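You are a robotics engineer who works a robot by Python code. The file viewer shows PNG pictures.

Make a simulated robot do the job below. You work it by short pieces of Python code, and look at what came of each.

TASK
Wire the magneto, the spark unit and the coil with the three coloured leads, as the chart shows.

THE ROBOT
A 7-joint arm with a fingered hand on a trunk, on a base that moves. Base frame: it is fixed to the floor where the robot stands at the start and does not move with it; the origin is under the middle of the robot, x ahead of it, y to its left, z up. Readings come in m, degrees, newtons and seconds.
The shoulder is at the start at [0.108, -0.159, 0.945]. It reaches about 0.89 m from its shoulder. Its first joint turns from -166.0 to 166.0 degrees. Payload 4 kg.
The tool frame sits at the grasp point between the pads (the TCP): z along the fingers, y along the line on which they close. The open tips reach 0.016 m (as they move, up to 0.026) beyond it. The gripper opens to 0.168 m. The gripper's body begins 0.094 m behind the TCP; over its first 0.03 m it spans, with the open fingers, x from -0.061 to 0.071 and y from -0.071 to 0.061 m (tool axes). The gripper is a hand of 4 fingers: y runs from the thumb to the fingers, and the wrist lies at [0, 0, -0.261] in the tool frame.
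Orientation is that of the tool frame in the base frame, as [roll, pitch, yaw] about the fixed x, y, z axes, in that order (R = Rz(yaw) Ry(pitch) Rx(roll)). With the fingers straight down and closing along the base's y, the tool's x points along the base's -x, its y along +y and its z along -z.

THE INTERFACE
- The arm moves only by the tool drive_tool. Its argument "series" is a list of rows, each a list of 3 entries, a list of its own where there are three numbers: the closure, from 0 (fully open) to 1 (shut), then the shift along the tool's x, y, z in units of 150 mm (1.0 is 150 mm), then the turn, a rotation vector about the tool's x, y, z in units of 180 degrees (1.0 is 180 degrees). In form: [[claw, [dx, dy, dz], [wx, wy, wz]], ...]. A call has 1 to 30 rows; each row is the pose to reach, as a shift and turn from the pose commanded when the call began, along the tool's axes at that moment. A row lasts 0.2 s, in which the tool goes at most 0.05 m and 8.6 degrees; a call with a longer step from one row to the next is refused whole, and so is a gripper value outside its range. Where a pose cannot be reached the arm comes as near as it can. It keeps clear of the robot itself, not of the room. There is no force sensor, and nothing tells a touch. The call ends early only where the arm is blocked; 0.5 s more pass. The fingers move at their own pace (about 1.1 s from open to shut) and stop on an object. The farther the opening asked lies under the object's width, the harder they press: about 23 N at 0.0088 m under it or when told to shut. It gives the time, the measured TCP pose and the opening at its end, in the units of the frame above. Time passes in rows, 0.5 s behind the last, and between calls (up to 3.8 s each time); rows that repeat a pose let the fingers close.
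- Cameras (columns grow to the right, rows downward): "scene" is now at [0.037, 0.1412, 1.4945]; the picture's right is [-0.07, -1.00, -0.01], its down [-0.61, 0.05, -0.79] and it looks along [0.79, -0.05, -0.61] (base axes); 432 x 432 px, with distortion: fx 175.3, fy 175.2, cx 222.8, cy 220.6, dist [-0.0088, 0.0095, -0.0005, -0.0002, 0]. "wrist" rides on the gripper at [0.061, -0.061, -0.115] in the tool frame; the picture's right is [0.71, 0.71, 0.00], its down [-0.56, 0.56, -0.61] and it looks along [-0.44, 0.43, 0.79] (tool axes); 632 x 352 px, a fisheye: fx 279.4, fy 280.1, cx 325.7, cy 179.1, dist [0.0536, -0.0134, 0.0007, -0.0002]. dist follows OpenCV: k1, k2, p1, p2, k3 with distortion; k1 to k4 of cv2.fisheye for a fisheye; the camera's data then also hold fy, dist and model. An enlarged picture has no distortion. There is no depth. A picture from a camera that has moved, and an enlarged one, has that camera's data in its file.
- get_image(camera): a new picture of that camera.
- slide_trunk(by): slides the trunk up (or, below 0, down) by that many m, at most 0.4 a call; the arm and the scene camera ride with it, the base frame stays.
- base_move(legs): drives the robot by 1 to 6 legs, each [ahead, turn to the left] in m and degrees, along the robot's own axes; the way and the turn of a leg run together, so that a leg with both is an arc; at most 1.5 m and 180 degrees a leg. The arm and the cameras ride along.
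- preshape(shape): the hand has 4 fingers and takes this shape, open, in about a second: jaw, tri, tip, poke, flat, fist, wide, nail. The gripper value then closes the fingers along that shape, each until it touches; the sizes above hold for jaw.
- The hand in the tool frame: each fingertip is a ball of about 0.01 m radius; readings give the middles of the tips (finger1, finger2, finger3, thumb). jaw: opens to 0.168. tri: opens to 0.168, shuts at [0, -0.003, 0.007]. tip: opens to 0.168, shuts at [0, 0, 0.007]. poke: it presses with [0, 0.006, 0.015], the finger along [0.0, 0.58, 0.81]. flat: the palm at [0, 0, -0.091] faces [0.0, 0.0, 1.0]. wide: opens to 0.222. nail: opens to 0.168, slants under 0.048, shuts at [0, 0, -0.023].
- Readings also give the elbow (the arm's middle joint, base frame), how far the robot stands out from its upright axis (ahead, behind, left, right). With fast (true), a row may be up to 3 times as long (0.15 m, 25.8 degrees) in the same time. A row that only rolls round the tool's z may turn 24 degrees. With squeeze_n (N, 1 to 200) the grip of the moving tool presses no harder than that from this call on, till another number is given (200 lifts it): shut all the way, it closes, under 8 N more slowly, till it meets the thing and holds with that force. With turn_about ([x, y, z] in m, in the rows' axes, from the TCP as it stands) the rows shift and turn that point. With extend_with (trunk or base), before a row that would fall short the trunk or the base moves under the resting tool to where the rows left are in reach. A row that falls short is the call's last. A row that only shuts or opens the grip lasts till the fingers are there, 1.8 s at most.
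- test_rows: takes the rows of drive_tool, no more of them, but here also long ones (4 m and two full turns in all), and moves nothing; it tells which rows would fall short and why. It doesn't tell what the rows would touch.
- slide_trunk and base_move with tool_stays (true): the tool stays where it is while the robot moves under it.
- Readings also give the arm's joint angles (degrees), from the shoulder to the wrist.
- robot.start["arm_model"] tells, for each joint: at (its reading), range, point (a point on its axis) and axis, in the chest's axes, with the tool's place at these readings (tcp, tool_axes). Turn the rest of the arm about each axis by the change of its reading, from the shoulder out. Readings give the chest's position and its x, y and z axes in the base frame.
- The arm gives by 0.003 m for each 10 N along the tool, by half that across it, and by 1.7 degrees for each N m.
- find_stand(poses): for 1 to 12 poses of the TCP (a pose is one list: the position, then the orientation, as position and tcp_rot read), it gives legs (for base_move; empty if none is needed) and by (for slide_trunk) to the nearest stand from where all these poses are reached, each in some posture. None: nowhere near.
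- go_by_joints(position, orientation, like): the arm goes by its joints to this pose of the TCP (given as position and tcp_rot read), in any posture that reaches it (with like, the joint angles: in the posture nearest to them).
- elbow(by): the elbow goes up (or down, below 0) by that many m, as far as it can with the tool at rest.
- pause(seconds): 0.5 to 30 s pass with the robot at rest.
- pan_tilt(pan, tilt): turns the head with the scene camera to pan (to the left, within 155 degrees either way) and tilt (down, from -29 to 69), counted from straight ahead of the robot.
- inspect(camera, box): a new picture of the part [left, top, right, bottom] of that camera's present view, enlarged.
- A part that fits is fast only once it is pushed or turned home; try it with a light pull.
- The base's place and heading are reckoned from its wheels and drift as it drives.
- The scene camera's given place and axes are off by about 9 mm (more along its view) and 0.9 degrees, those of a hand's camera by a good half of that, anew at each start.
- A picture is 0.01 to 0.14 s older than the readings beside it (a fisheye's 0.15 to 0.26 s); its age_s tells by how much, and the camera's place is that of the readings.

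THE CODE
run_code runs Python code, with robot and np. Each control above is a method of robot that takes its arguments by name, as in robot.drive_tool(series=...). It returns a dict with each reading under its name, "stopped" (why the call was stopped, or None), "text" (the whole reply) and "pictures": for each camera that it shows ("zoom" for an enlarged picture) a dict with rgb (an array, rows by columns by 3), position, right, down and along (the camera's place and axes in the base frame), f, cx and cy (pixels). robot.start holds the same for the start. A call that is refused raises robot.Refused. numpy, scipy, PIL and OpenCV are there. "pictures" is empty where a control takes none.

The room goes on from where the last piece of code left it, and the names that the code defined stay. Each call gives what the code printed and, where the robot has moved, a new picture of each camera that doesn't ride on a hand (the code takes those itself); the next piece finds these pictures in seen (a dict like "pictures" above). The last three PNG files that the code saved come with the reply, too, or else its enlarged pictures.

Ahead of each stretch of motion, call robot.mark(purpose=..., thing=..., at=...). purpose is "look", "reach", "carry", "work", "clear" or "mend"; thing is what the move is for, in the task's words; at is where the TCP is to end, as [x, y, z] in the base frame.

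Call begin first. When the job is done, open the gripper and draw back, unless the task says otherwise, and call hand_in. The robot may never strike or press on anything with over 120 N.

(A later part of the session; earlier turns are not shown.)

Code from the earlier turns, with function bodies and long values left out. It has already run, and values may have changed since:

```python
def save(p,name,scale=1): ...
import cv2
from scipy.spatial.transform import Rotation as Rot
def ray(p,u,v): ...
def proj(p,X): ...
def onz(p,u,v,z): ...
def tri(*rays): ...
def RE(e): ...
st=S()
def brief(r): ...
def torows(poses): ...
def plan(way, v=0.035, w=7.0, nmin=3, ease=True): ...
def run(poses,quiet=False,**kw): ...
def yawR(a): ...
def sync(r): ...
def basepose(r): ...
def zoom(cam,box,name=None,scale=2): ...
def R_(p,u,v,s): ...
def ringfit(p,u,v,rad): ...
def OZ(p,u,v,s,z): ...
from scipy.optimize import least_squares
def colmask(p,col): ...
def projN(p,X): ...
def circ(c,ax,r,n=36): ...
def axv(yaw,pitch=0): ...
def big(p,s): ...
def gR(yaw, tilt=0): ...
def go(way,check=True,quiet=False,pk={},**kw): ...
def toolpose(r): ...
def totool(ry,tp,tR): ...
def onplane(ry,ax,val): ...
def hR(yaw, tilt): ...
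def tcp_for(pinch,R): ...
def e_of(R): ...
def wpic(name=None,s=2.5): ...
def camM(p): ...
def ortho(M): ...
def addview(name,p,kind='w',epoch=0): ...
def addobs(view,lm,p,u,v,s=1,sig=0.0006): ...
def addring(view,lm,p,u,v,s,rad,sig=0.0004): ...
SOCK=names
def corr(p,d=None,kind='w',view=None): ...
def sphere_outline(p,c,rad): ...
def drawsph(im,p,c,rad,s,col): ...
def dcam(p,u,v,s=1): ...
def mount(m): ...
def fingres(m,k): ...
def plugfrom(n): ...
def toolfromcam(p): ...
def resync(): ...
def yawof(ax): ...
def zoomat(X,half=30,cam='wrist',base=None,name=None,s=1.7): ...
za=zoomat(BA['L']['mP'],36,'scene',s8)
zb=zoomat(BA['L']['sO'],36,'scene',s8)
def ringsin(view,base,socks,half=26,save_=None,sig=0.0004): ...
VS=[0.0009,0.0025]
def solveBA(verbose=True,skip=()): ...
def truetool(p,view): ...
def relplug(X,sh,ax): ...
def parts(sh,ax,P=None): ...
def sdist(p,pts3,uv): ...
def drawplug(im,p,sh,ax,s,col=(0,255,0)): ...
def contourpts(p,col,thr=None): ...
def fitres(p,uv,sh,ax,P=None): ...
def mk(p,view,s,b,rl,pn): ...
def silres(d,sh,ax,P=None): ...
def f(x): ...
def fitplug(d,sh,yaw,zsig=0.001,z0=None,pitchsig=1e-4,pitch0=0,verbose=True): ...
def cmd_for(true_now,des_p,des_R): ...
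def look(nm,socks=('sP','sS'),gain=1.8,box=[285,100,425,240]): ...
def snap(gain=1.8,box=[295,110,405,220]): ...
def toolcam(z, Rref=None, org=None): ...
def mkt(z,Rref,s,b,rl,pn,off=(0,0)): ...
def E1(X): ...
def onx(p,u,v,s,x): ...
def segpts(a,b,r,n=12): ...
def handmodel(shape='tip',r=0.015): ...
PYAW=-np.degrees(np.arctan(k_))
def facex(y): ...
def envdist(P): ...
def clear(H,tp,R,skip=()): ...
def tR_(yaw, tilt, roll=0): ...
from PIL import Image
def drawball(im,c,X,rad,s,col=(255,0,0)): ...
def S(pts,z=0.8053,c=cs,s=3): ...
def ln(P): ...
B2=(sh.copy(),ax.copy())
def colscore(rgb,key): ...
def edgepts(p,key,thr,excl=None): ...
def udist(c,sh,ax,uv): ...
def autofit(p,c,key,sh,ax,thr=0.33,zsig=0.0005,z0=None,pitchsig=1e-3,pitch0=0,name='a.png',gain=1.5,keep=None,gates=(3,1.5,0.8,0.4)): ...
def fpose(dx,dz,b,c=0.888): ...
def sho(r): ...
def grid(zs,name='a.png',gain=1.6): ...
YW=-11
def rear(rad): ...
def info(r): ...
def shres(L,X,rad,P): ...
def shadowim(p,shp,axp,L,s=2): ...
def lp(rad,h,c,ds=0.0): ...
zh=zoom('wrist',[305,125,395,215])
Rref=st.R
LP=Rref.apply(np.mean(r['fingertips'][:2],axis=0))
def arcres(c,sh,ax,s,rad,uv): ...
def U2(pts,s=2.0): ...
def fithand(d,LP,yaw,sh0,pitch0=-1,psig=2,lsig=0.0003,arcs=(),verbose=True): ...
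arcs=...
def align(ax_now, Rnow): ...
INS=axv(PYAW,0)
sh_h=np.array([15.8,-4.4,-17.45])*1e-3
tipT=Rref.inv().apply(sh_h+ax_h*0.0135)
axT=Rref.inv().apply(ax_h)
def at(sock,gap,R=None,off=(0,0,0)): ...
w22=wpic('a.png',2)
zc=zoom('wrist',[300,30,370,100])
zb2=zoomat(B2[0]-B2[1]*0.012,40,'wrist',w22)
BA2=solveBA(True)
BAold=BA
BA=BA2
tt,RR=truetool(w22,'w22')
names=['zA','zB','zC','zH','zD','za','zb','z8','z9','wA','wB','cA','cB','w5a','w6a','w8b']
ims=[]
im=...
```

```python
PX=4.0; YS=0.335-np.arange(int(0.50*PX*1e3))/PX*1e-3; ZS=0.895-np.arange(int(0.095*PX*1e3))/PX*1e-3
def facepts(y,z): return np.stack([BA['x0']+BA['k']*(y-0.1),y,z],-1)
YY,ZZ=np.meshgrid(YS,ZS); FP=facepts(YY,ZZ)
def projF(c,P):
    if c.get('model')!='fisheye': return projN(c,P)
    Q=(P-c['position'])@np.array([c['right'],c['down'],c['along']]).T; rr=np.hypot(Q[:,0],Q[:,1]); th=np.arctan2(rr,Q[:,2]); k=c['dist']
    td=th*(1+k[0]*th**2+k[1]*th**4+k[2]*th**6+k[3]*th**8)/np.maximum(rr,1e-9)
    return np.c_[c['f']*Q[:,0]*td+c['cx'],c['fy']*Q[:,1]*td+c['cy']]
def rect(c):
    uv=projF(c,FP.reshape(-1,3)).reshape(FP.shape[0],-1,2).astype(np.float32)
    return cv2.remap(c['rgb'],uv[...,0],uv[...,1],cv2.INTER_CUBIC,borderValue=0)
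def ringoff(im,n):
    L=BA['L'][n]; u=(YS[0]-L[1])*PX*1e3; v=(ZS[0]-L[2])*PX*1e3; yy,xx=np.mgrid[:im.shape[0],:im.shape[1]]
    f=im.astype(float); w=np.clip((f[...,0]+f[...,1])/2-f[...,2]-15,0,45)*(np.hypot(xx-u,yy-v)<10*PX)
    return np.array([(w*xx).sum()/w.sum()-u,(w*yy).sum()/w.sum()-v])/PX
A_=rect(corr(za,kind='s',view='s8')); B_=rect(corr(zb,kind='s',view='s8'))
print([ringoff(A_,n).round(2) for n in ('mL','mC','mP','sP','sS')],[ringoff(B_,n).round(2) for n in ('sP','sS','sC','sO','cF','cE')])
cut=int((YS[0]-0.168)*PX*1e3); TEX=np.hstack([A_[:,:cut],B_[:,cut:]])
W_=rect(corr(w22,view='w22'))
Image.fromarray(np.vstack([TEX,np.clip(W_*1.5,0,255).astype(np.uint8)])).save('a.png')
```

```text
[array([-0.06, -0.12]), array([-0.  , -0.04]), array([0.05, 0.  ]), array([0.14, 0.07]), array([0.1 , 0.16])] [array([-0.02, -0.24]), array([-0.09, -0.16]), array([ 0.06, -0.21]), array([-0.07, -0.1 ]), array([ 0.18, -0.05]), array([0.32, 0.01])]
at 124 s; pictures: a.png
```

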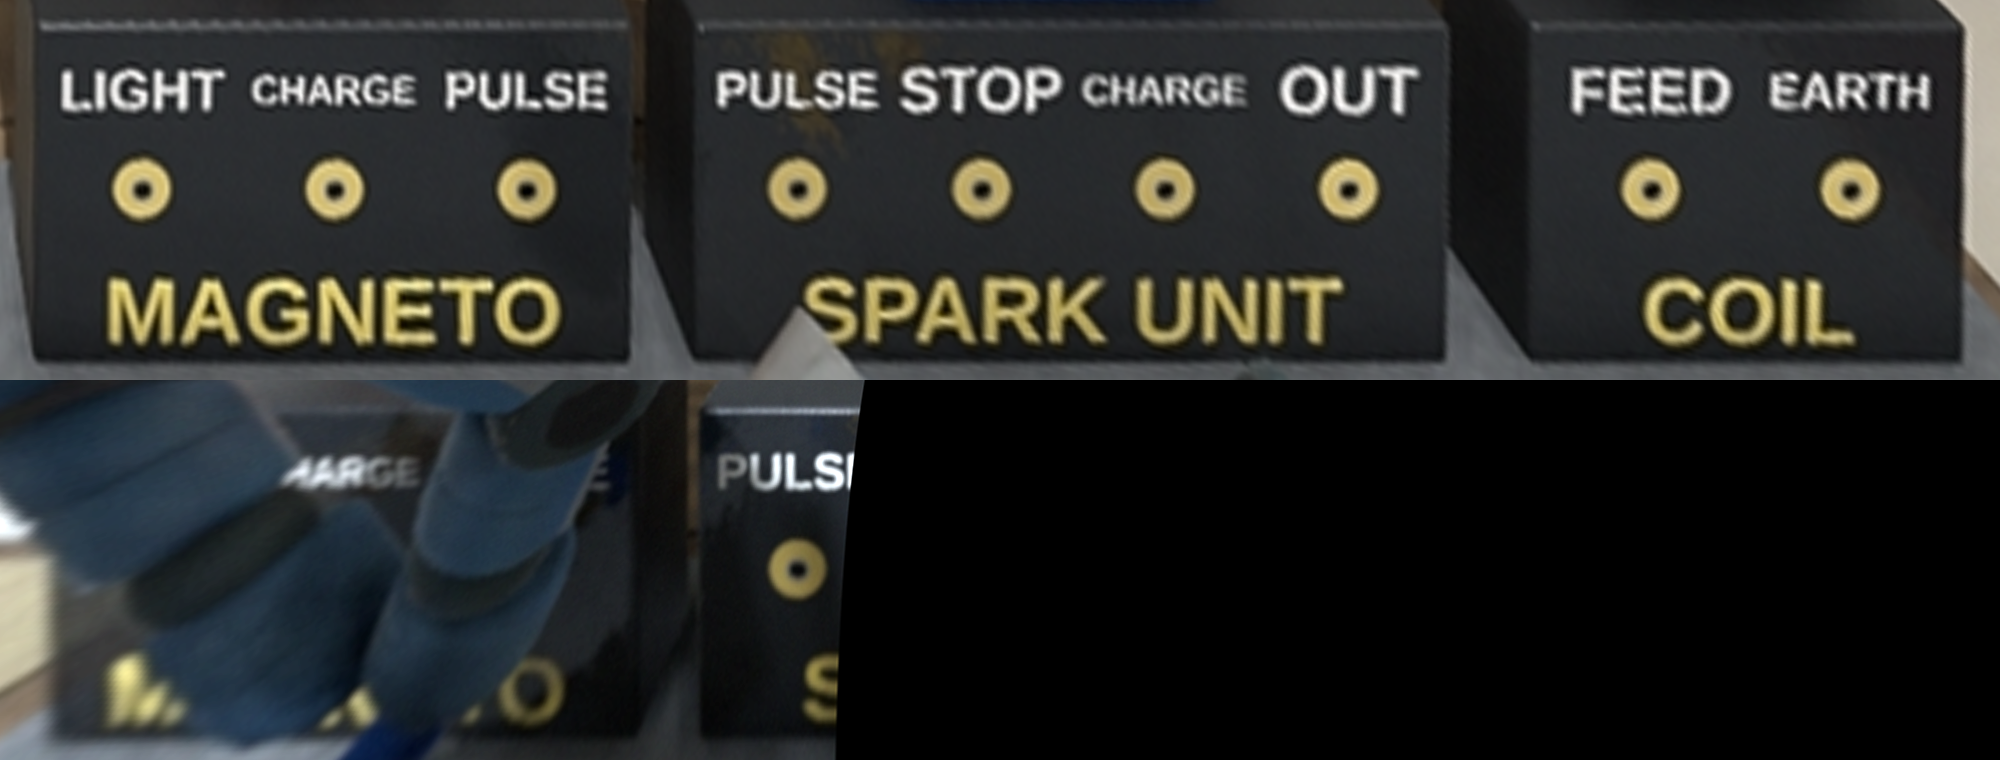

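```python
SCAM=corr(za,kind='s',view='s8')['position']
def feat(im):
    f=im.astype(np.float32); g=(f[...,0]+f[...,1])/2
    return cv2.GaussianBlur(g,(0,0),2.0)-cv2.GaussianBlur(g,(0,0),9)
TF=feat(TEX); PATCH=[]
for n in SOCK: PATCH.append((int(round((YS[0]-BA['L'][n][1])*PX*1e3)),int(round((ZS[0]-BA['L'][n][2])*PX*1e3)),36,36,0))
for a,b in ((75,600),(730,1410),(1585,1920)): PATCH+=[(u,91,24,30,1) for u in range(a,b,24)]
for a,b in ((125,555),(890,1330),(1665,1850)): PATCH+=[(u,311,26,40,1) for u in range(a,b,26)]
def matches(c,thr=0.86,srch=16):
    W=feat(rect(c)); out=[]
    for u,v,hu,hv,kind in PATCH:
        t=TF[v-hv:v+hv+1,u-hu:u+hu+1]; s=W[max(v-hv-srch,0):v+hv+srch+1,max(u-hu-srch,0):u+hu+srch+1]
        if s.shape!=(2*(hv+srch)+1,2*(hu+srch)+1) or s.std()<1: continue
        m=cv2.matchTemplate(s,t,cv2.TM_CCOEFF_NORMED); j,i=np.unravel_index(m.argmax(),m.shape)
        if m[j,i]<thr or not(0<i<2*srch and 0<j<2*srch): continue
        du=i-srch+0.5*(m[j,i-1]-m[j,i+1])/(m[j,i-1]-2*m[j,i]+m[j,i+1]); dv=j-srch+0.5*(m[j-1,i]-m[j+1,i])/(m[j-1,i]-2*m[j,i]+m[j+1,i])
        X=facepts(YS[0]-u/PX*1e-3,ZS[0]-v/PX*1e-3); Y=facepts(YS[0]-(u+du)/PX*1e-3,ZS[0]-(v+dv)/PX*1e-3)
        out.append((X,np.linalg.solve(camM(c),Y-c['position']),kind,m[j,i]))
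    return out
LET=0.0006
def locate(p,e=None,free_e=False,verbose=True,c0=None,thr=0.86):
    c=c0 or corr(p); base=corr(p); M0=camM(base); e=LET if e is None else e; x=np.r_[c['position']-base['position'],0,0,0,e]
    for it in range(3):
        ms=matches(c,thr)
        X=np.array([m[0] for m in ms]); D=np.array([m[1]/np.linalg.norm(m[1]) for m in ms]); K=np.array([m[2] for m in ms])
        def f(x):
            d=X-SCAM; XX=X+d/d[:,:1]*(K*x[6])[:,None]; pos=base['position']+x[:3]; Dw=D@(Rot.from_rotvec(x[3:6]).as_matrix()@M0).T
            hit=pos+Dw*((XX[:,0]-pos[0])/Dw[:,0])[:,None]; e2=(hit-XX)[:,1:]/np.where(K,0.00025,0.00012)[:,None]
            e2=np.sign(e2)*1.5*np.sqrt(np.log1p((e2/1.5)**2))
            return np.r_[e2.ravel(),x[:3]/0.002,x[3:6]/0.003,(x[6]-e)/(0.003 if free_e else 1e-6)]
        so=least_squares(f,x,x_scale=0.001); x=so.x
        c=dict(base); c['position']=base['position']+x[:3]; MM=Rot.from_rotvec(x[3:6]).as_matrix()@M0; c['right'],c['down'],c['along']=MM.T
    sd=np.sqrt(np.diag(np.linalg.inv(so.jac.T@so.jac)))
    if verbose: print('n',len(ms),'rings',int((K==0).sum()),'y',X[:,1].min().round(3),X[:,1].max().round(3),'shift mm',(x[:3]*1e3).round(2),'sd',(sd[:3]*1e3).round(2),'rot',np.degrees(x[3:6]).round(2),'e',round(x[6]*1e3,2),round(sd[6]*1e3,2),'rms',round(float(np.std(so.fun)),2))
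    return c
for n in ('w8','w9','w12','w15','w17','w19','w21'):
    try: print(n,end=' '); locate(globals()[n],free_e=True)
    except Exception as ex: print(ex)
c22=locate(w22,free_e=True); c22=locate(w22,thr=0.8)
```

```text
w8 n 30 rings 2 y 0.062 0.239 shift mm [0.83 0.17 0.07] sd [0.47 0.47 0.56] rot [0.02 0.09 0.24] e 0.04 0.12 rms 0.48
w9 n 28 rings 3 y 0.056 0.252 shift mm [-0.3  -0.34  0.32] sd [0.35 0.46 0.64] rot [0.07 0.05 0.06] e 0.16 0.09 rms 0.48
w12 n 26 rings 3 y 0.056 0.252 shift mm [-0.24 -0.    0.57] sd [0.37 0.45 0.61] rot [-0.03  0.07  0.02] e 0.18 0.1 rms 0.48
w15 n 24 rings 3 y 0.062 0.252 shift mm [-0.2   0.03 -0.23] sd [0.42 0.46 0.6 ] rot [0.12 0.02 0.12] e 0.13 0.11 rms 0.48
w17 n 32 rings 6 y -0.127 0.3 shift mm [-0.17  0.92 -0.36] sd [0.3  0.32 0.34] rot [ 0.13 -0.17  0.08] e 0.48 0.16 rms 0.61
w19 n 52 rings 4 y -0.094 0.291 shift mm [-0.08 -1.39  0.8 ] sd [0.19 0.21 0.36] rot [0.07 0.08 0.15] e 0.16 0.09 rms 0.49
w21 n 30 rings 3 y 0.009 0.3 shift mm [-0.4   0.12 -0.02] sd [0.36 0.3  0.37] rot [0.11 0.04 0.06] e 0.18 0.16 rms 0.38
n 9 rings 1 y 0.128 0.238 shift mm [-2.27 -0.52 -0.16] sd [0.61 0.37 0.44] rot [0.12 0.12 0.  ] e 0.09 0.27 rms 0.47
n 11 rings 1 y 0.128 0.256 shift mm [-1.56 -0.65 -0.65] sd [0.43 0.35 0.33] rot [0.13 0.17 0.  ] e 0.6 0.0 rms 0.55
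at 124 s; pictures: none, as the robot has not moved
```

```python
LET=0.00017; T,M=mount(BA['w'])
def locateM(ps,verbose=True,thr=0.8,x0=None):
    bases=[corr(p) for p in ps]; M0=camM(bases[0]); P0=bases[0]['position']; x=np.zeros(6) if x0 is None else x0
    def cam(b,x):
        c=dict(b); c['position']=P0+x[:3]; c['right'],c['down'],c['along']=(Rot.from_rotvec(x[3:6]).as_matrix()@M0).T; return c
    for it in range(3):
        best={}
        for b in bases:
            for m in matches(cam(b,x),thr):
                k=tuple(m[0].round(5))
                if k not in best or m[3]>best[k][3]: best[k]=m
        ms=list(best.values()); X=np.array([m[0] for m in ms]); D=np.array([m[1]/np.linalg.norm(m[1]) for m in ms]); K=np.array([m[2] for m in ms]); Q=np.array([m[3] for m in ms])
        d=X-SCAM; XX=X+d/d[:,:1]*(K*LET)[:,None]; sg=np.where(K,0.00018,0.0001)*(1+(1-Q)*6)
        def f(x):
            pos=P0+x[:3]; Dw=D@(Rot.from_rotvec(x[3:6]).as_matrix()@M0).T
            e2=((pos+Dw*((XX[:,0]-pos[0])/Dw[:,0])[:,None])-XX)[:,1:]/sg[:,None]; e2=np.sign(e2)*1.5*np.sqrt(np.log1p((e2/1.5)**2))
            return np.r_[e2.ravel(),x[:3]/0.002,x[3:6]/0.0025]
        so=least_squares(f,x,x_scale=0.001); x=so.x
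    C=np.linalg.inv(so.jac.T@so.jac); c=cam(bases[0],x); Rm=camM(c)@M.T
    if verbose: print('n',len(ms),'rings',int((K==0).sum()),'y',X[:,1].min().round(3),X[:,1].max().round(3),'shift',(x[:3]*1e3).round(2),'sd',(np.sqrt(np.diag(C))[:3]*1e3).round(2),'rot',np.degrees(x[3:6]).round(2),'rms',round(float(np.std(so.fun)),2))
    return c,c['position']-Rm@T,Rot.from_matrix(Rm)
zsF=[zoom('wrist',b) for b in ([225,0,345,110],[230,90,350,240])]
for ps in ([w22],zsF,[w22]+zsF): c22,tt,RR=locateM(ps); print(tt,(tt-st.p)*1e3,'tip-sock',(tt+RR.apply(tipT)-BA['L']['mP'])*1e3)
# refit the plug in the hand with the present mount
d=mkt(zh,Rref,2.0,[(345,213),(322,224),(390,227),(428,243),(300,512),(400,563),(500,613),(585,655),(730,711)],[(780,712),(900,741),(1000,765)],np.zeros((0,2)))
s1_,a1_=fithand(d,LP,YW,sh_h,-0.5,1.0,arcs=arcs); tipT=Rref.inv().apply(s1_+a1_*0.0135)
print('tip-sock',(tt+RR.apply(tipT)-BA['L']['mP'])*1e3, RR.apply(Rref.inv().apply(a1_)))
```

```text
n 11 rings 1 y 0.128 0.256 shift [-2.17 -0.45 -0.28] sd [0.39 0.31 0.31] rot [ 0.1   0.12 -0.02] rms 0.46
[1.0151 0.2039 0.8637] [-3.481  -0.9316 -1.8329] tip-sock [-16.0263  -1.0941  -1.9012]
n 14 rings 1 y 0.128 0.304 shift [-1.81 -0.32 -0.44] sd [0.29 0.24 0.29] rot [ 0.08  0.08 -0.16] rms 0.44
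[1.0157 0.2039 0.8635] [-2.8754 -0.9831 -1.9779] tip-sock [-15.4136  -1.2181  -2.0282]
n 14 rings 1 y 0.128 0.304 shift [-1.66 -0.15 -0.62] sd [0.3  0.24 0.29] rot [ 0.13  0.12 -0.18] rms 0.58
[1.0159 0.2041 0.8634] [-2.7425 -0.7759 -2.1246] tip-sock [-15.2917  -1.009   -2.1934]
sh [ 15.9  -4.2 -17.5] yaw,pitch [-12.8   0.7] sd [0.23 0.16 0.24] [0.4 0.4] rms 1.57 pinch s,lat,up [22.5  0.4  5.5] tip [ 29.1  -7.2 -17.3]
tip-sock [-15.1897  -0.8585  -2.1618] [ 0.9995 -0.0307 -0.0018]
at 124 s; pictures: 383_zoom.png, 384_zoom.png
```

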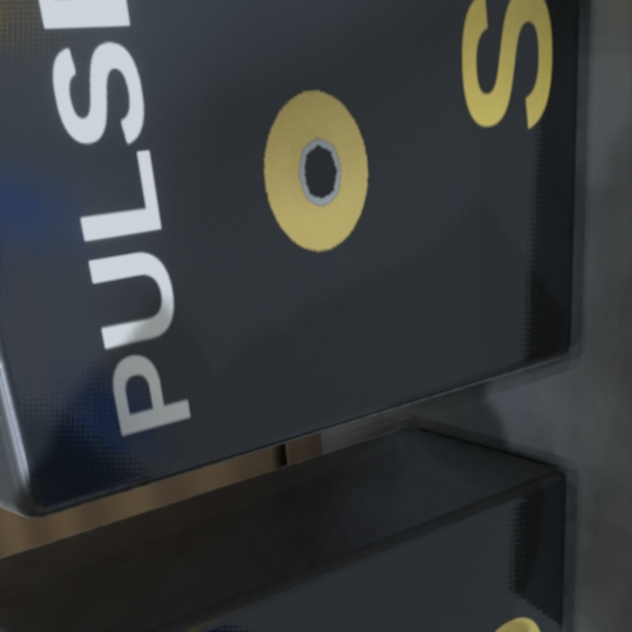

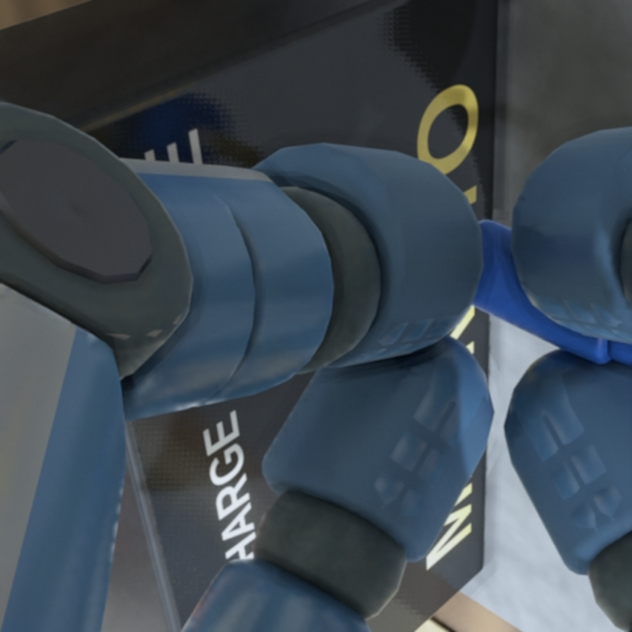

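```python
def tipoff(tt,RR,sock):
    d=tt+RR.apply(tipT)-BA['L'][sock]; a=RR.apply(axT)
    o=np.array([d@INS,d@np.cross([0,0,1],INS),d[2]])*1e3; print('tip along,left,up',o.round(2),'yaw,pitch err',round(yawof(a)-PYAW,1),round(np.degrees(np.arcsin(a[2])),1)); return o
LEFT=np.cross([0,0,1],INS)
def mv(al,le,up): return (INS*al+LEFT*le+np.array([0,0,up]))*1e-3
axT=Rref.inv().apply(a1_)
p1=st.p+mv(12.2,1.25,2.1)
r=go([(st.p+mv(6,1.1,1.9),st.R,st.c),(p1,st.R,st.c)],pk=dict(v=0.005))
def lookF(boxes=([225,0,345,110],[230,90,350,240])):
    w=wpic(); return locateM([w]+[zoom('wrist',b) for b in boxes])+(w,)
c23,tt,RR,w23=lookF(); o=tipoff(tt,RR,'mP')
zh2=zoom('wrist',[305,125,395,215]); im=np.clip(big(zh2,1.6).astype(float)*1.8,0,255).astype(np.uint8); drawplug(im,toolcam(zh2,Rref),s1_,a1_,1.6); Image.fromarray(im).save('b.png')
```

```text
t 125.5 pos [1.0305, 0.2049, 0.8667] rot [-150.0, 26.8, -127.4] w 0.0197 stopped None
  q [53.6, -79.1, 29.1, 102.7, 8.4, 9.4, -125.9] elbow [0.6339, 0.1593, 1.2324] base [0.3505, 0.2887, -11.9] trunk [-0.508, 0.082]
  tips [[0.0187, -0.0008, 0.0055], [-0.0012, 0.0183, 0.005], [-0.0123, 0.0003, 0.0046], [-0.0003, -0.0143, 0.0044]]
  err mm [-0.3227 -0.9655 -0.8866] deg [ 0.1699  0.1262 -0.2172]
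n 12 rings 2 y 0.128 0.304 shift [-2.13 -0.36  0.1 ] sd [0.46 0.21 0.31] rot [ 0.06 -0.04 -0.03] rms 0.74
tip along,left,up [-0.43 -0.02  1.62] yaw,pitch err -0.5 -0.0
at 125 s; pictures: scene, b.png
```

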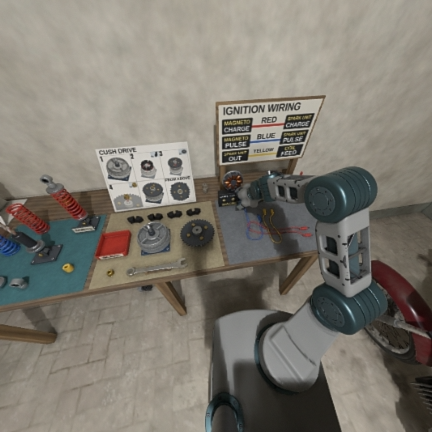

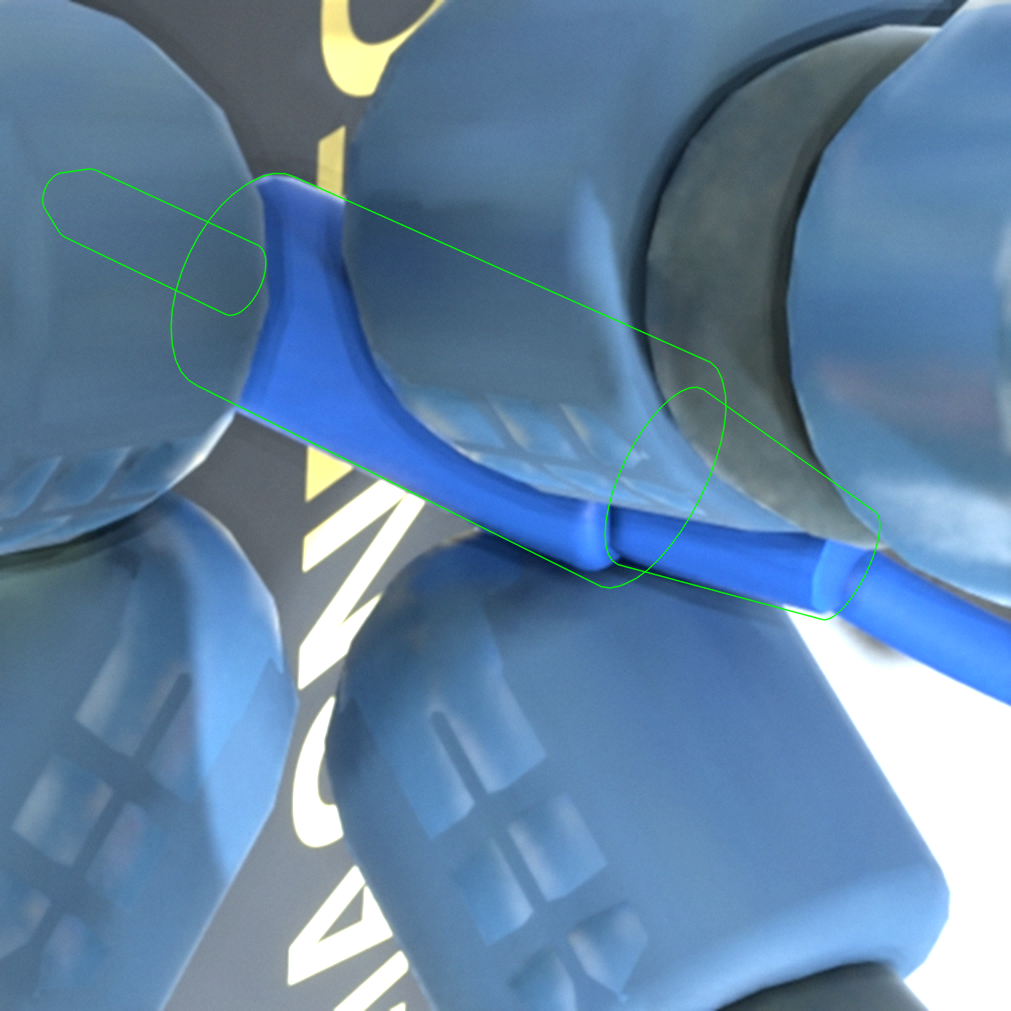

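```python
r=robot.pause(seconds=0.5); print(r['clock'],(np.array(r['position'])-st.p)*1e3)
c23,tt,RR,w23=lookF(); o=tipoff(tt,RR,'mP'); print((tt-st.p)*1e3)
zh2=zoom('wrist',[305,125,395,215]); im=np.clip(big(zh2,1.6).astype(float)*1.8,0,255).astype(np.uint8); drawplug(im,toolcam(zh2,Rref),s1_,a1_,1.6); Image.fromarray(im).save('b.png')
Image.fromarray(np.vstack([TEX[:,:1000],np.clip(rect(c23)[:,:1000]*1.5,0,255).astype(np.uint8)])).save('a.png')
```

```text
126.0 [-0.5227 -1.0655 -0.8866]
n 11 rings 2 y 0.128 0.304 shift [-0.84 -0.04 -0.15] sd [0.46 0.22 0.32] rot [ 0.03 -0.06  0.  ] rms 0.73
tip along,left,up [0.63 0.31 1.45] yaw,pitch err -0.5 0.0
[ 0.818  -0.6659 -0.6915]
at 126 s; pictures: scene, b.png, a.png
```

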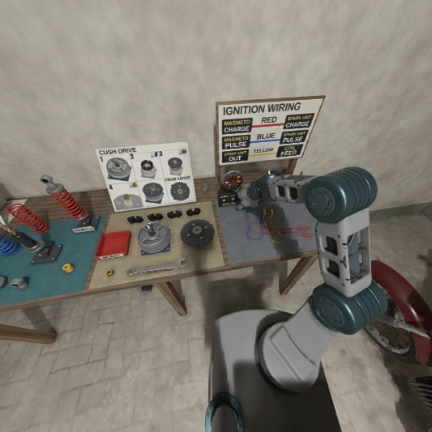

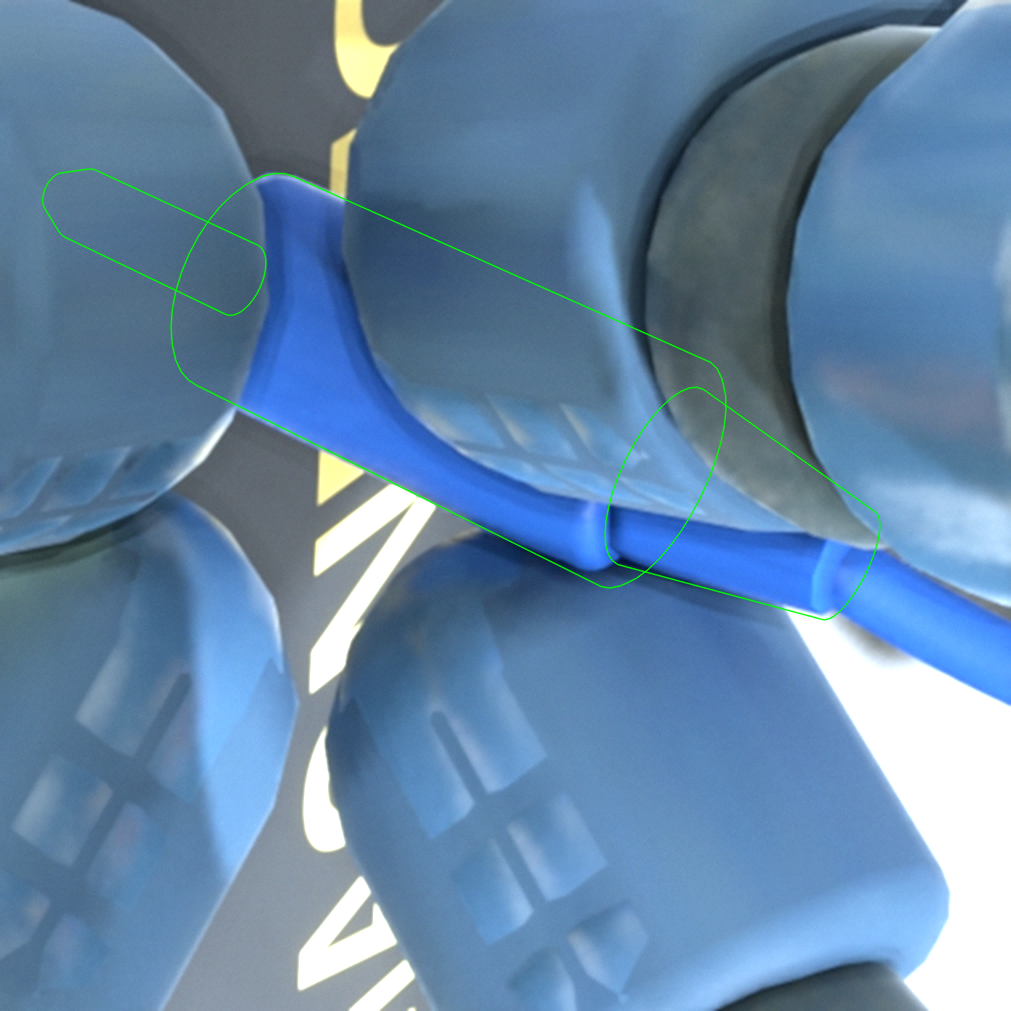

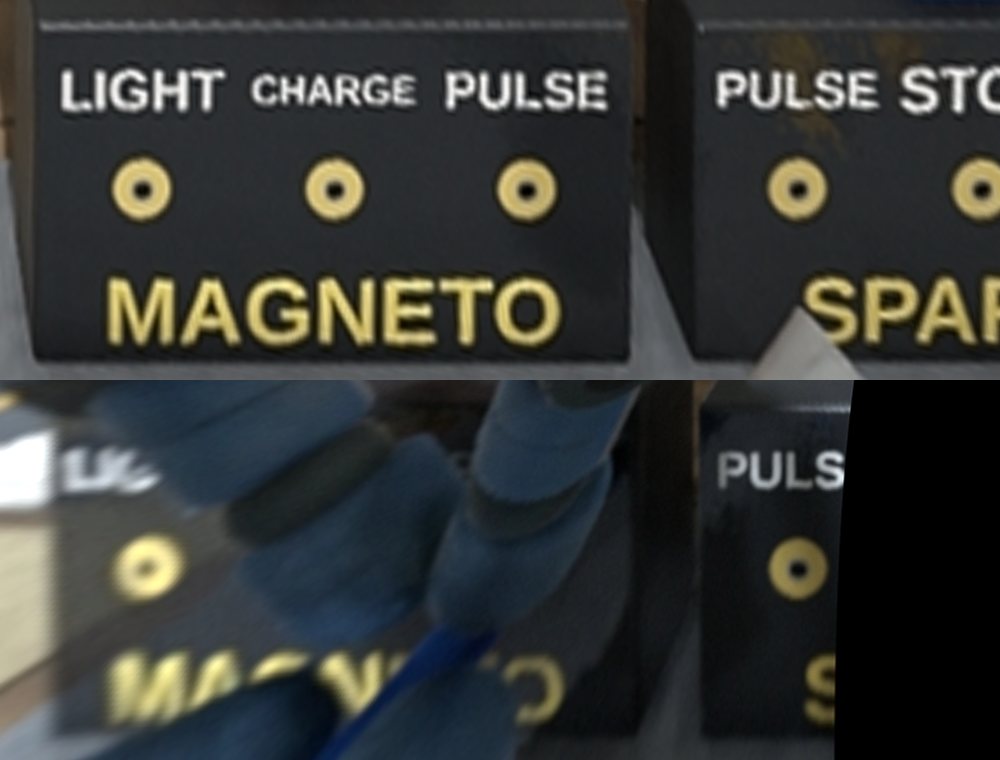

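```python
robot.mark(purpose='work',thing='blue lead plug into magneto PULSE',at=list(st.p+mv(9,-0.2,-1.4)))
p0=st.p.copy()
r=run([(p0+mv(a,-0.2,-1.4),st.R,st.c) for a in (0,0.5,1.5,3,4.5,4.5)],quiet=True); info(r)
c23,tt,RR,w23=lookF(); o=tipoff(tt,RR,'mP')
zh2=zoom('wrist',[305,125,395,215]); im=np.clip(big(zh2,1.6).astype(float)*1.8,0,255).astype(np.uint8); drawplug(im,toolcam(zh2,Rref),s1_,a1_,1.6); Image.fromarray(im).save('b.png')
```

```text
127.6 err [-1.4 -1.4 -0.5] rot [ 0.2  0.1 -0.2] w 0.0177 h [52.2 51.6 64.1 64.7] [[15.9, -0.2, 4.2], [0.1, 15.3, 5.2], [-12.3, 0.5, 4.8], [0.2, -13.9, 5.1]]
n 11 rings 2 y 0.128 0.304 shift [-0.18 -0.66 -0.76] sd [0.46 0.21 0.33] rot [ 0.05 -0.06 -0.1 ] rms 0.75
tip along,left,up [ 3.88 -0.25 -0.08] yaw,pitch err -0.5 0.1
at 128 s; pictures: scene, b.png
```

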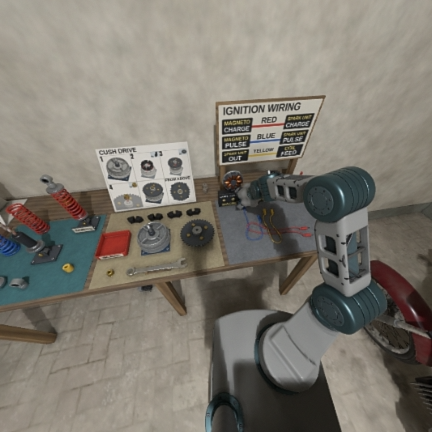

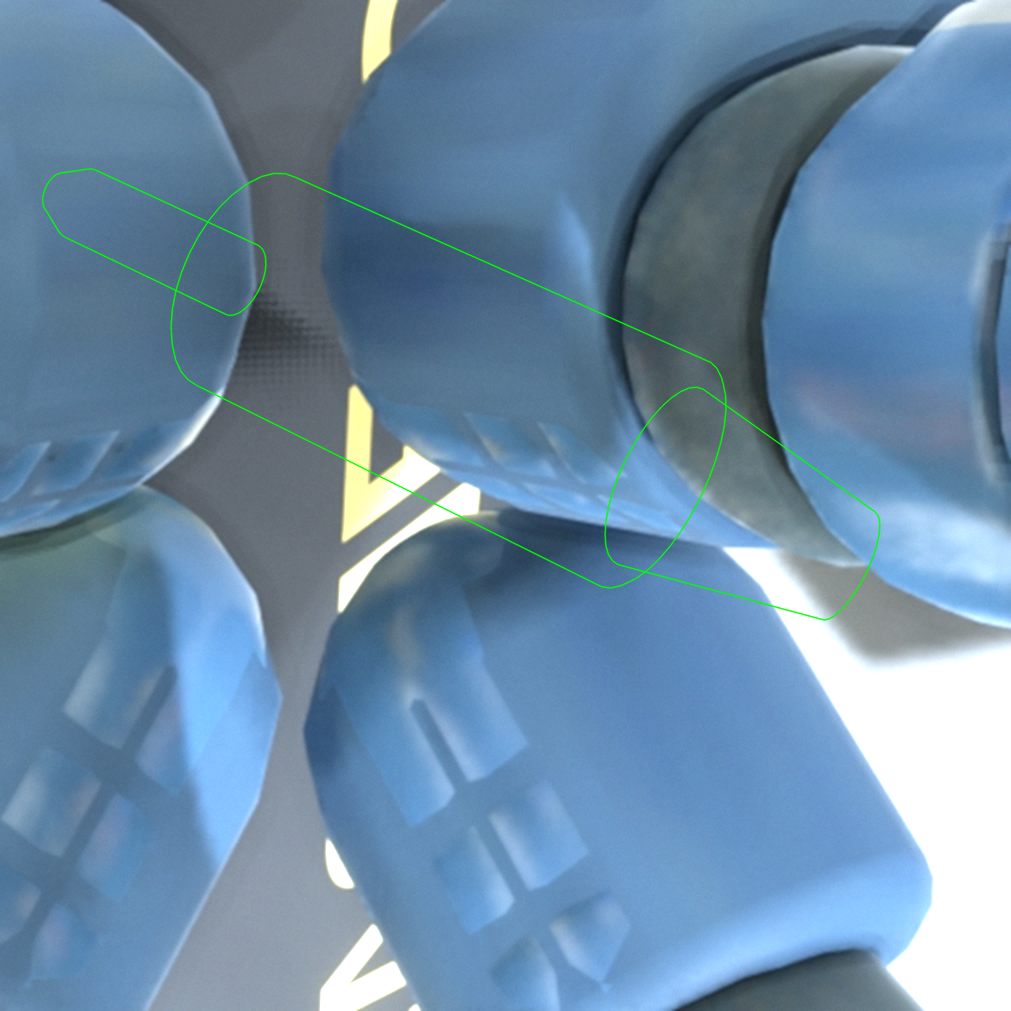

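```python
r=robot.pause(seconds=0.5)
w24=wpic('a.png',2); zoom('scene',[215,185,265,235],'b.png',2.5)
```

```text
at 128 s; pictures: scene, a.png, b.png
```

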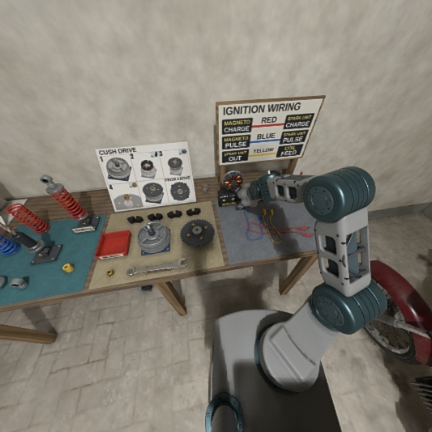

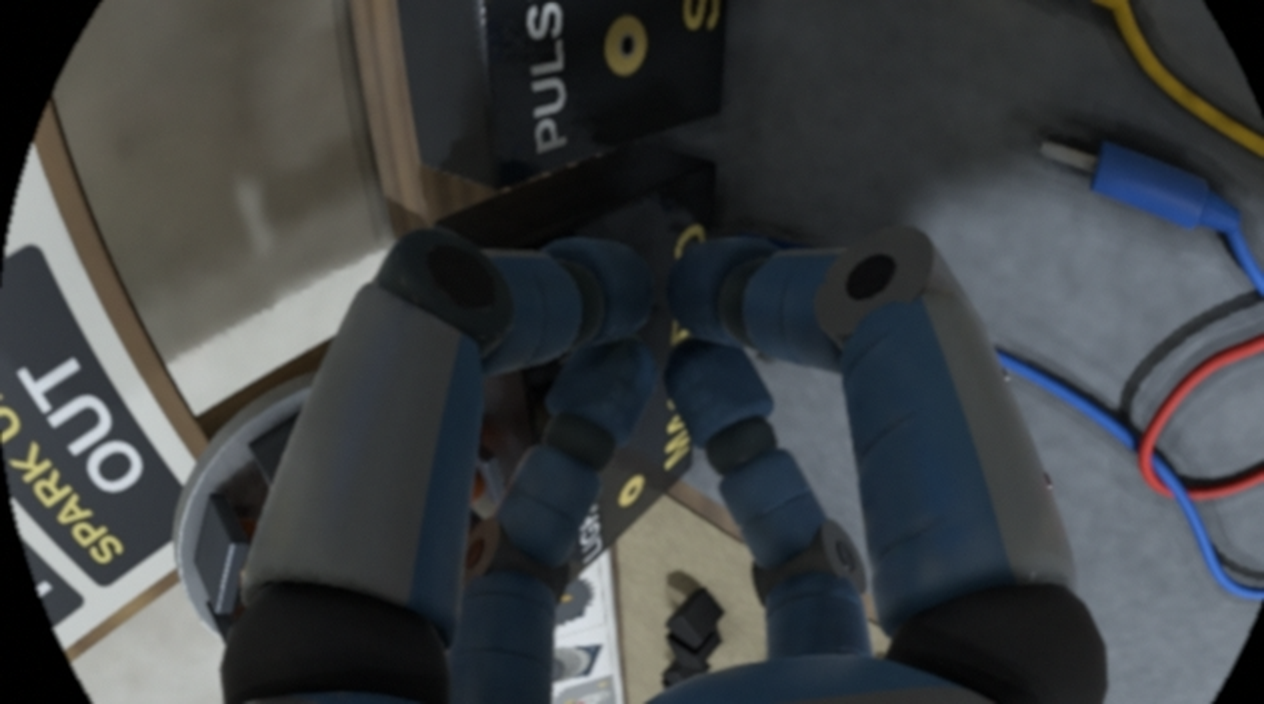

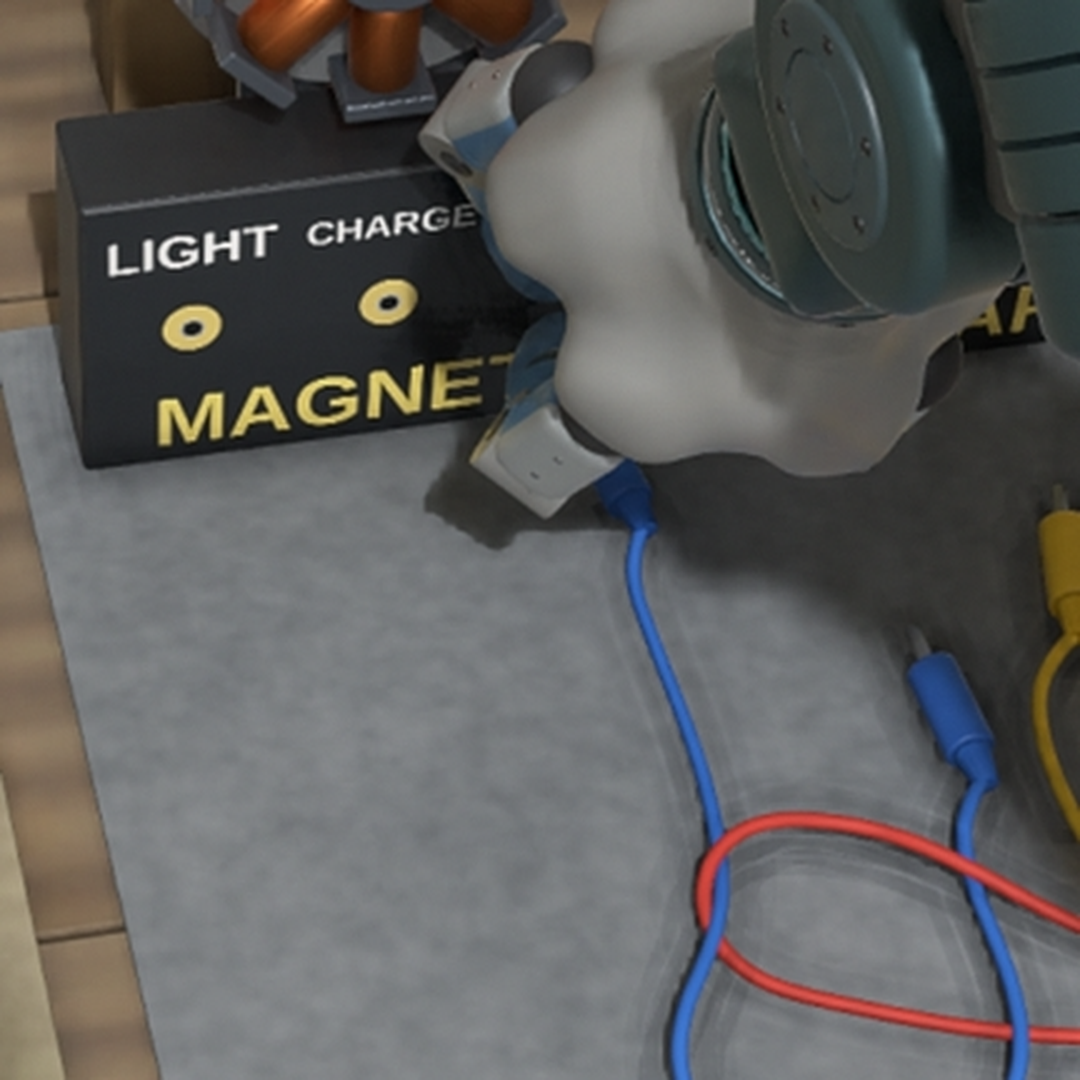

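```python
zq=zoom('scene',[215,185,265,235]); cq=corr(zq,kind='s',view='s8')
e_=OZ(cq,648,525,2.5,0.808); m_=OZ(cq,625,490,2.5,0.808); print(e_,m_,yawof(m_-e_))
Yw=yawof(m_-e_); ax=axv(Yw,0); sh=e_+ax*0.036; print(sh)
TB=20; YW=float(np.clip(Yw,-20,20)); Rg=hR(YW,TB); cc=0.81
P0=sh-ax*0.0235; P0[2]=BA['zt']+0.0095
tp=P0-Rg.apply(rear(0.0183)); hov=tp+[0,0,0.018]
H=handmodel('jaw',0.026); print(hov,clear(H,hov,Rg),clear(H,tp,Rg,skip=('table',)))
robot.mark(purpose='mend',thing='blue lead plug',at=list(tp))
r=go([(st.p+[-0.022,0,-0.003],hR(4,35),0.88),(hov,Rg,cc)],pk=dict(v=0.012,w=6),squeeze_n=200)
r=robot.pause(seconds=0.5)
w25=wpic('a.png',2); z25=zoomat(sh-ax*0.018,50,'wrist',w25); im=np.clip(big(z25,1.6).astype(float)*1.8,0,255).astype(np.uint8); drawplug(im,corr(z25),sh,ax,1.6); Image.fromarray(im).save('b.png')
```

```text
[1.0135 0.1969 0.808 ] [1.026  0.1991 0.808 ] 9.86996017166151
[1.049  0.2031 0.808 ]
[1.0354 0.2008 0.8417] (np.float64(-11.7), 'mag') (np.float64(-11.7), 'mag')
t 130.0 pos [1.0283, 0.201, 0.8476] rot [-164.1, 14.1, -123.8] w 0.0297 stopped None
  q [48.4, -68.0, 37.2, 85.0, 0.3, 36.8, -136.8] elbow [0.677, 0.1536, 1.2133] base [0.3502, 0.2887, -11.9] trunk [-0.508, 0.082]
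  tips [[0.0252, 0.0007, 0.0065], [0.0004, 0.0255, 0.0078], [-0.0244, 0.0002, 0.0067], [-0.0003, -0.0199, 0.0053]]
  err mm [-7.1192  0.2487  5.903 ] deg [-0.7001 -1.2437 -0.8069]
at 131 s; pictures: scene, a.png, b.png
```

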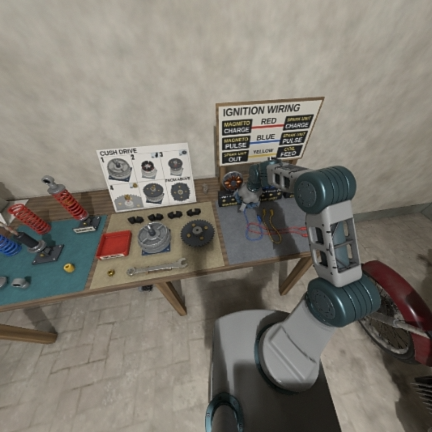

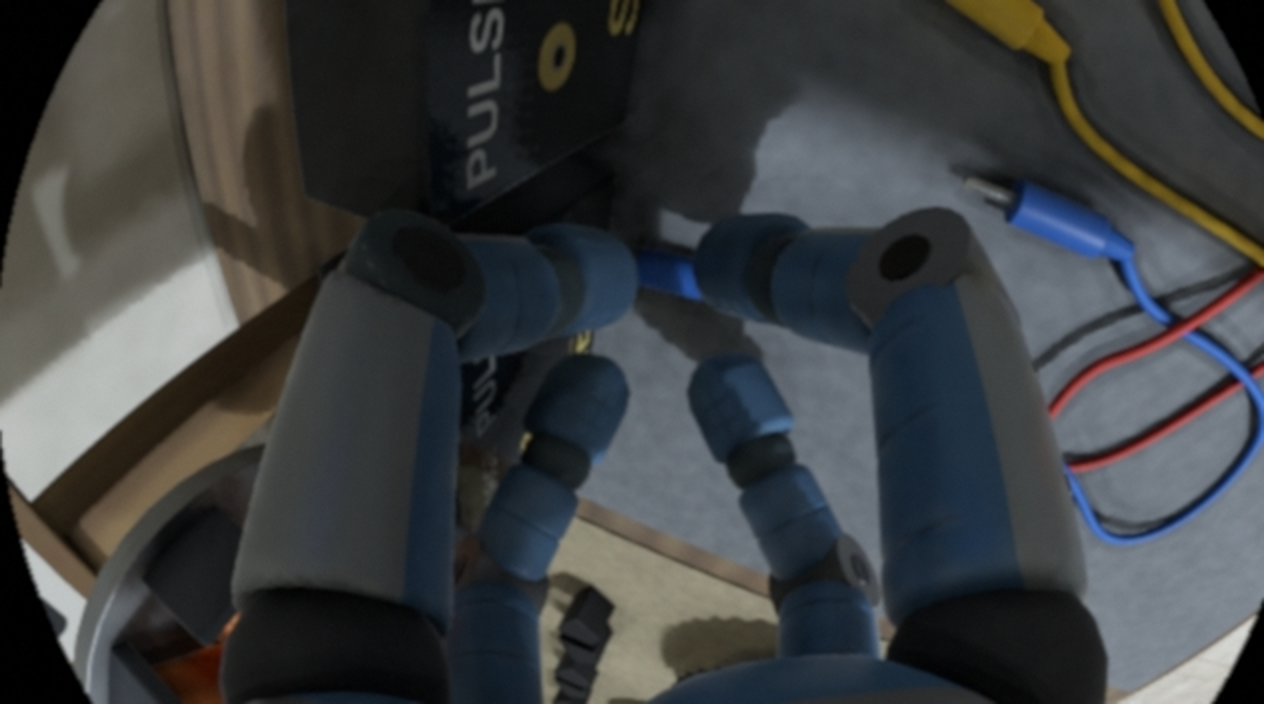

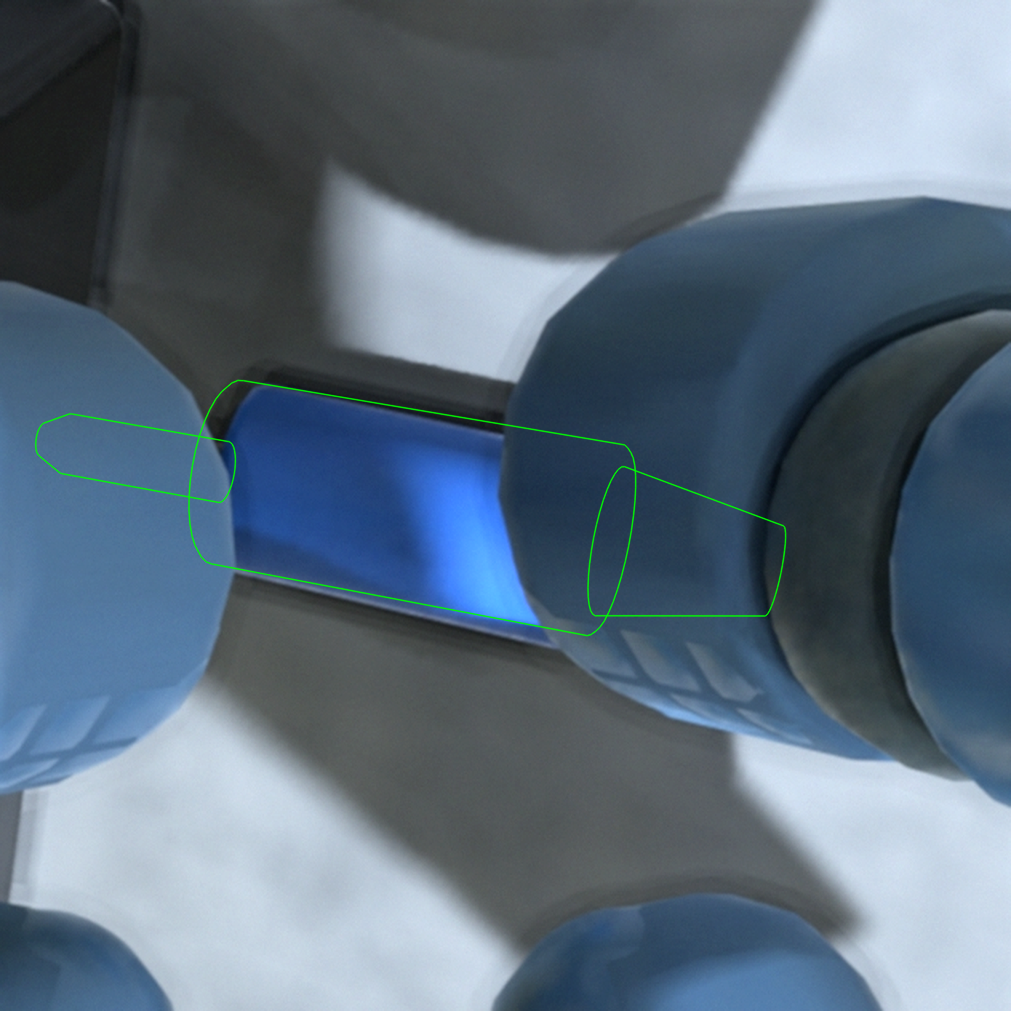

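```python
TB=42; Rg=hR(YW,TB)
tp=P0-Rg.apply(rear(0.0183)); hov=tp+[-0.008,0,0.018]
print(clear(H,hov,Rg),clear(H,tp,Rg,skip=('table',)))
robot.mark(purpose='mend',thing='blue lead plug',at=list(hov))
r=go([(st.p+[-0.012,0,0.006],hR(YW,23),cc),(hov,Rg,cc)],pk=dict(v=0.012,w=7))
r=robot.pause(seconds=0.5)
w25=wpic('a.png',2); z25=zoomat(sh-ax*0.018,50,'wrist',w25); sh,ax=autofit(z25,corr(z25),'b',sh-ax*0.001,ax,thr=0.4,z0=BA['zt']+0.005,name='b.png')
cL=locate(w25); print((cL['position']-corr(w25)['position'])*1e3)
```

```text
(np.float64(5.7), 'mag') (np.float64(-2.3), 'mag')
t 132.2 pos [1.023, 0.1982, 0.8463] rot [-147.4, 28.3, -116.9] w 0.0314 stopped None
  q [62.1, -82.1, 33.8, 102.9, -0.8, 1.1, -136.0] elbow [0.6289, 0.1381, 1.2223] base [0.3505, 0.2887, -11.9] trunk [-0.508, 0.082]
  tips [[0.0252, 0.0007, 0.0065], [0.0004, 0.0255, 0.0078], [-0.0244, 0.0002, 0.0067], [-0.0001, -0.0258, 0.0067]]
  err mm [ 0.3423 -1.7228  1.746 ] deg [ 0.0086 -0.1187 -0.2071]
plug [1.0459 0.203  0.8081] yaw,pitch [21.2 -0. ] n 84 rms mm 0.13
n 12 rings 1 y 0.128 0.239 shift mm [ 0.18 -1.02  1.71] sd [0.4  0.24 0.3 ] rot [-0.03  0.22  0.21] e 0.17 0.0 rms 0.55
[ 0.1815 -1.0201  1.7132]
at 133 s; pictures: scene, a.png, b.png
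```

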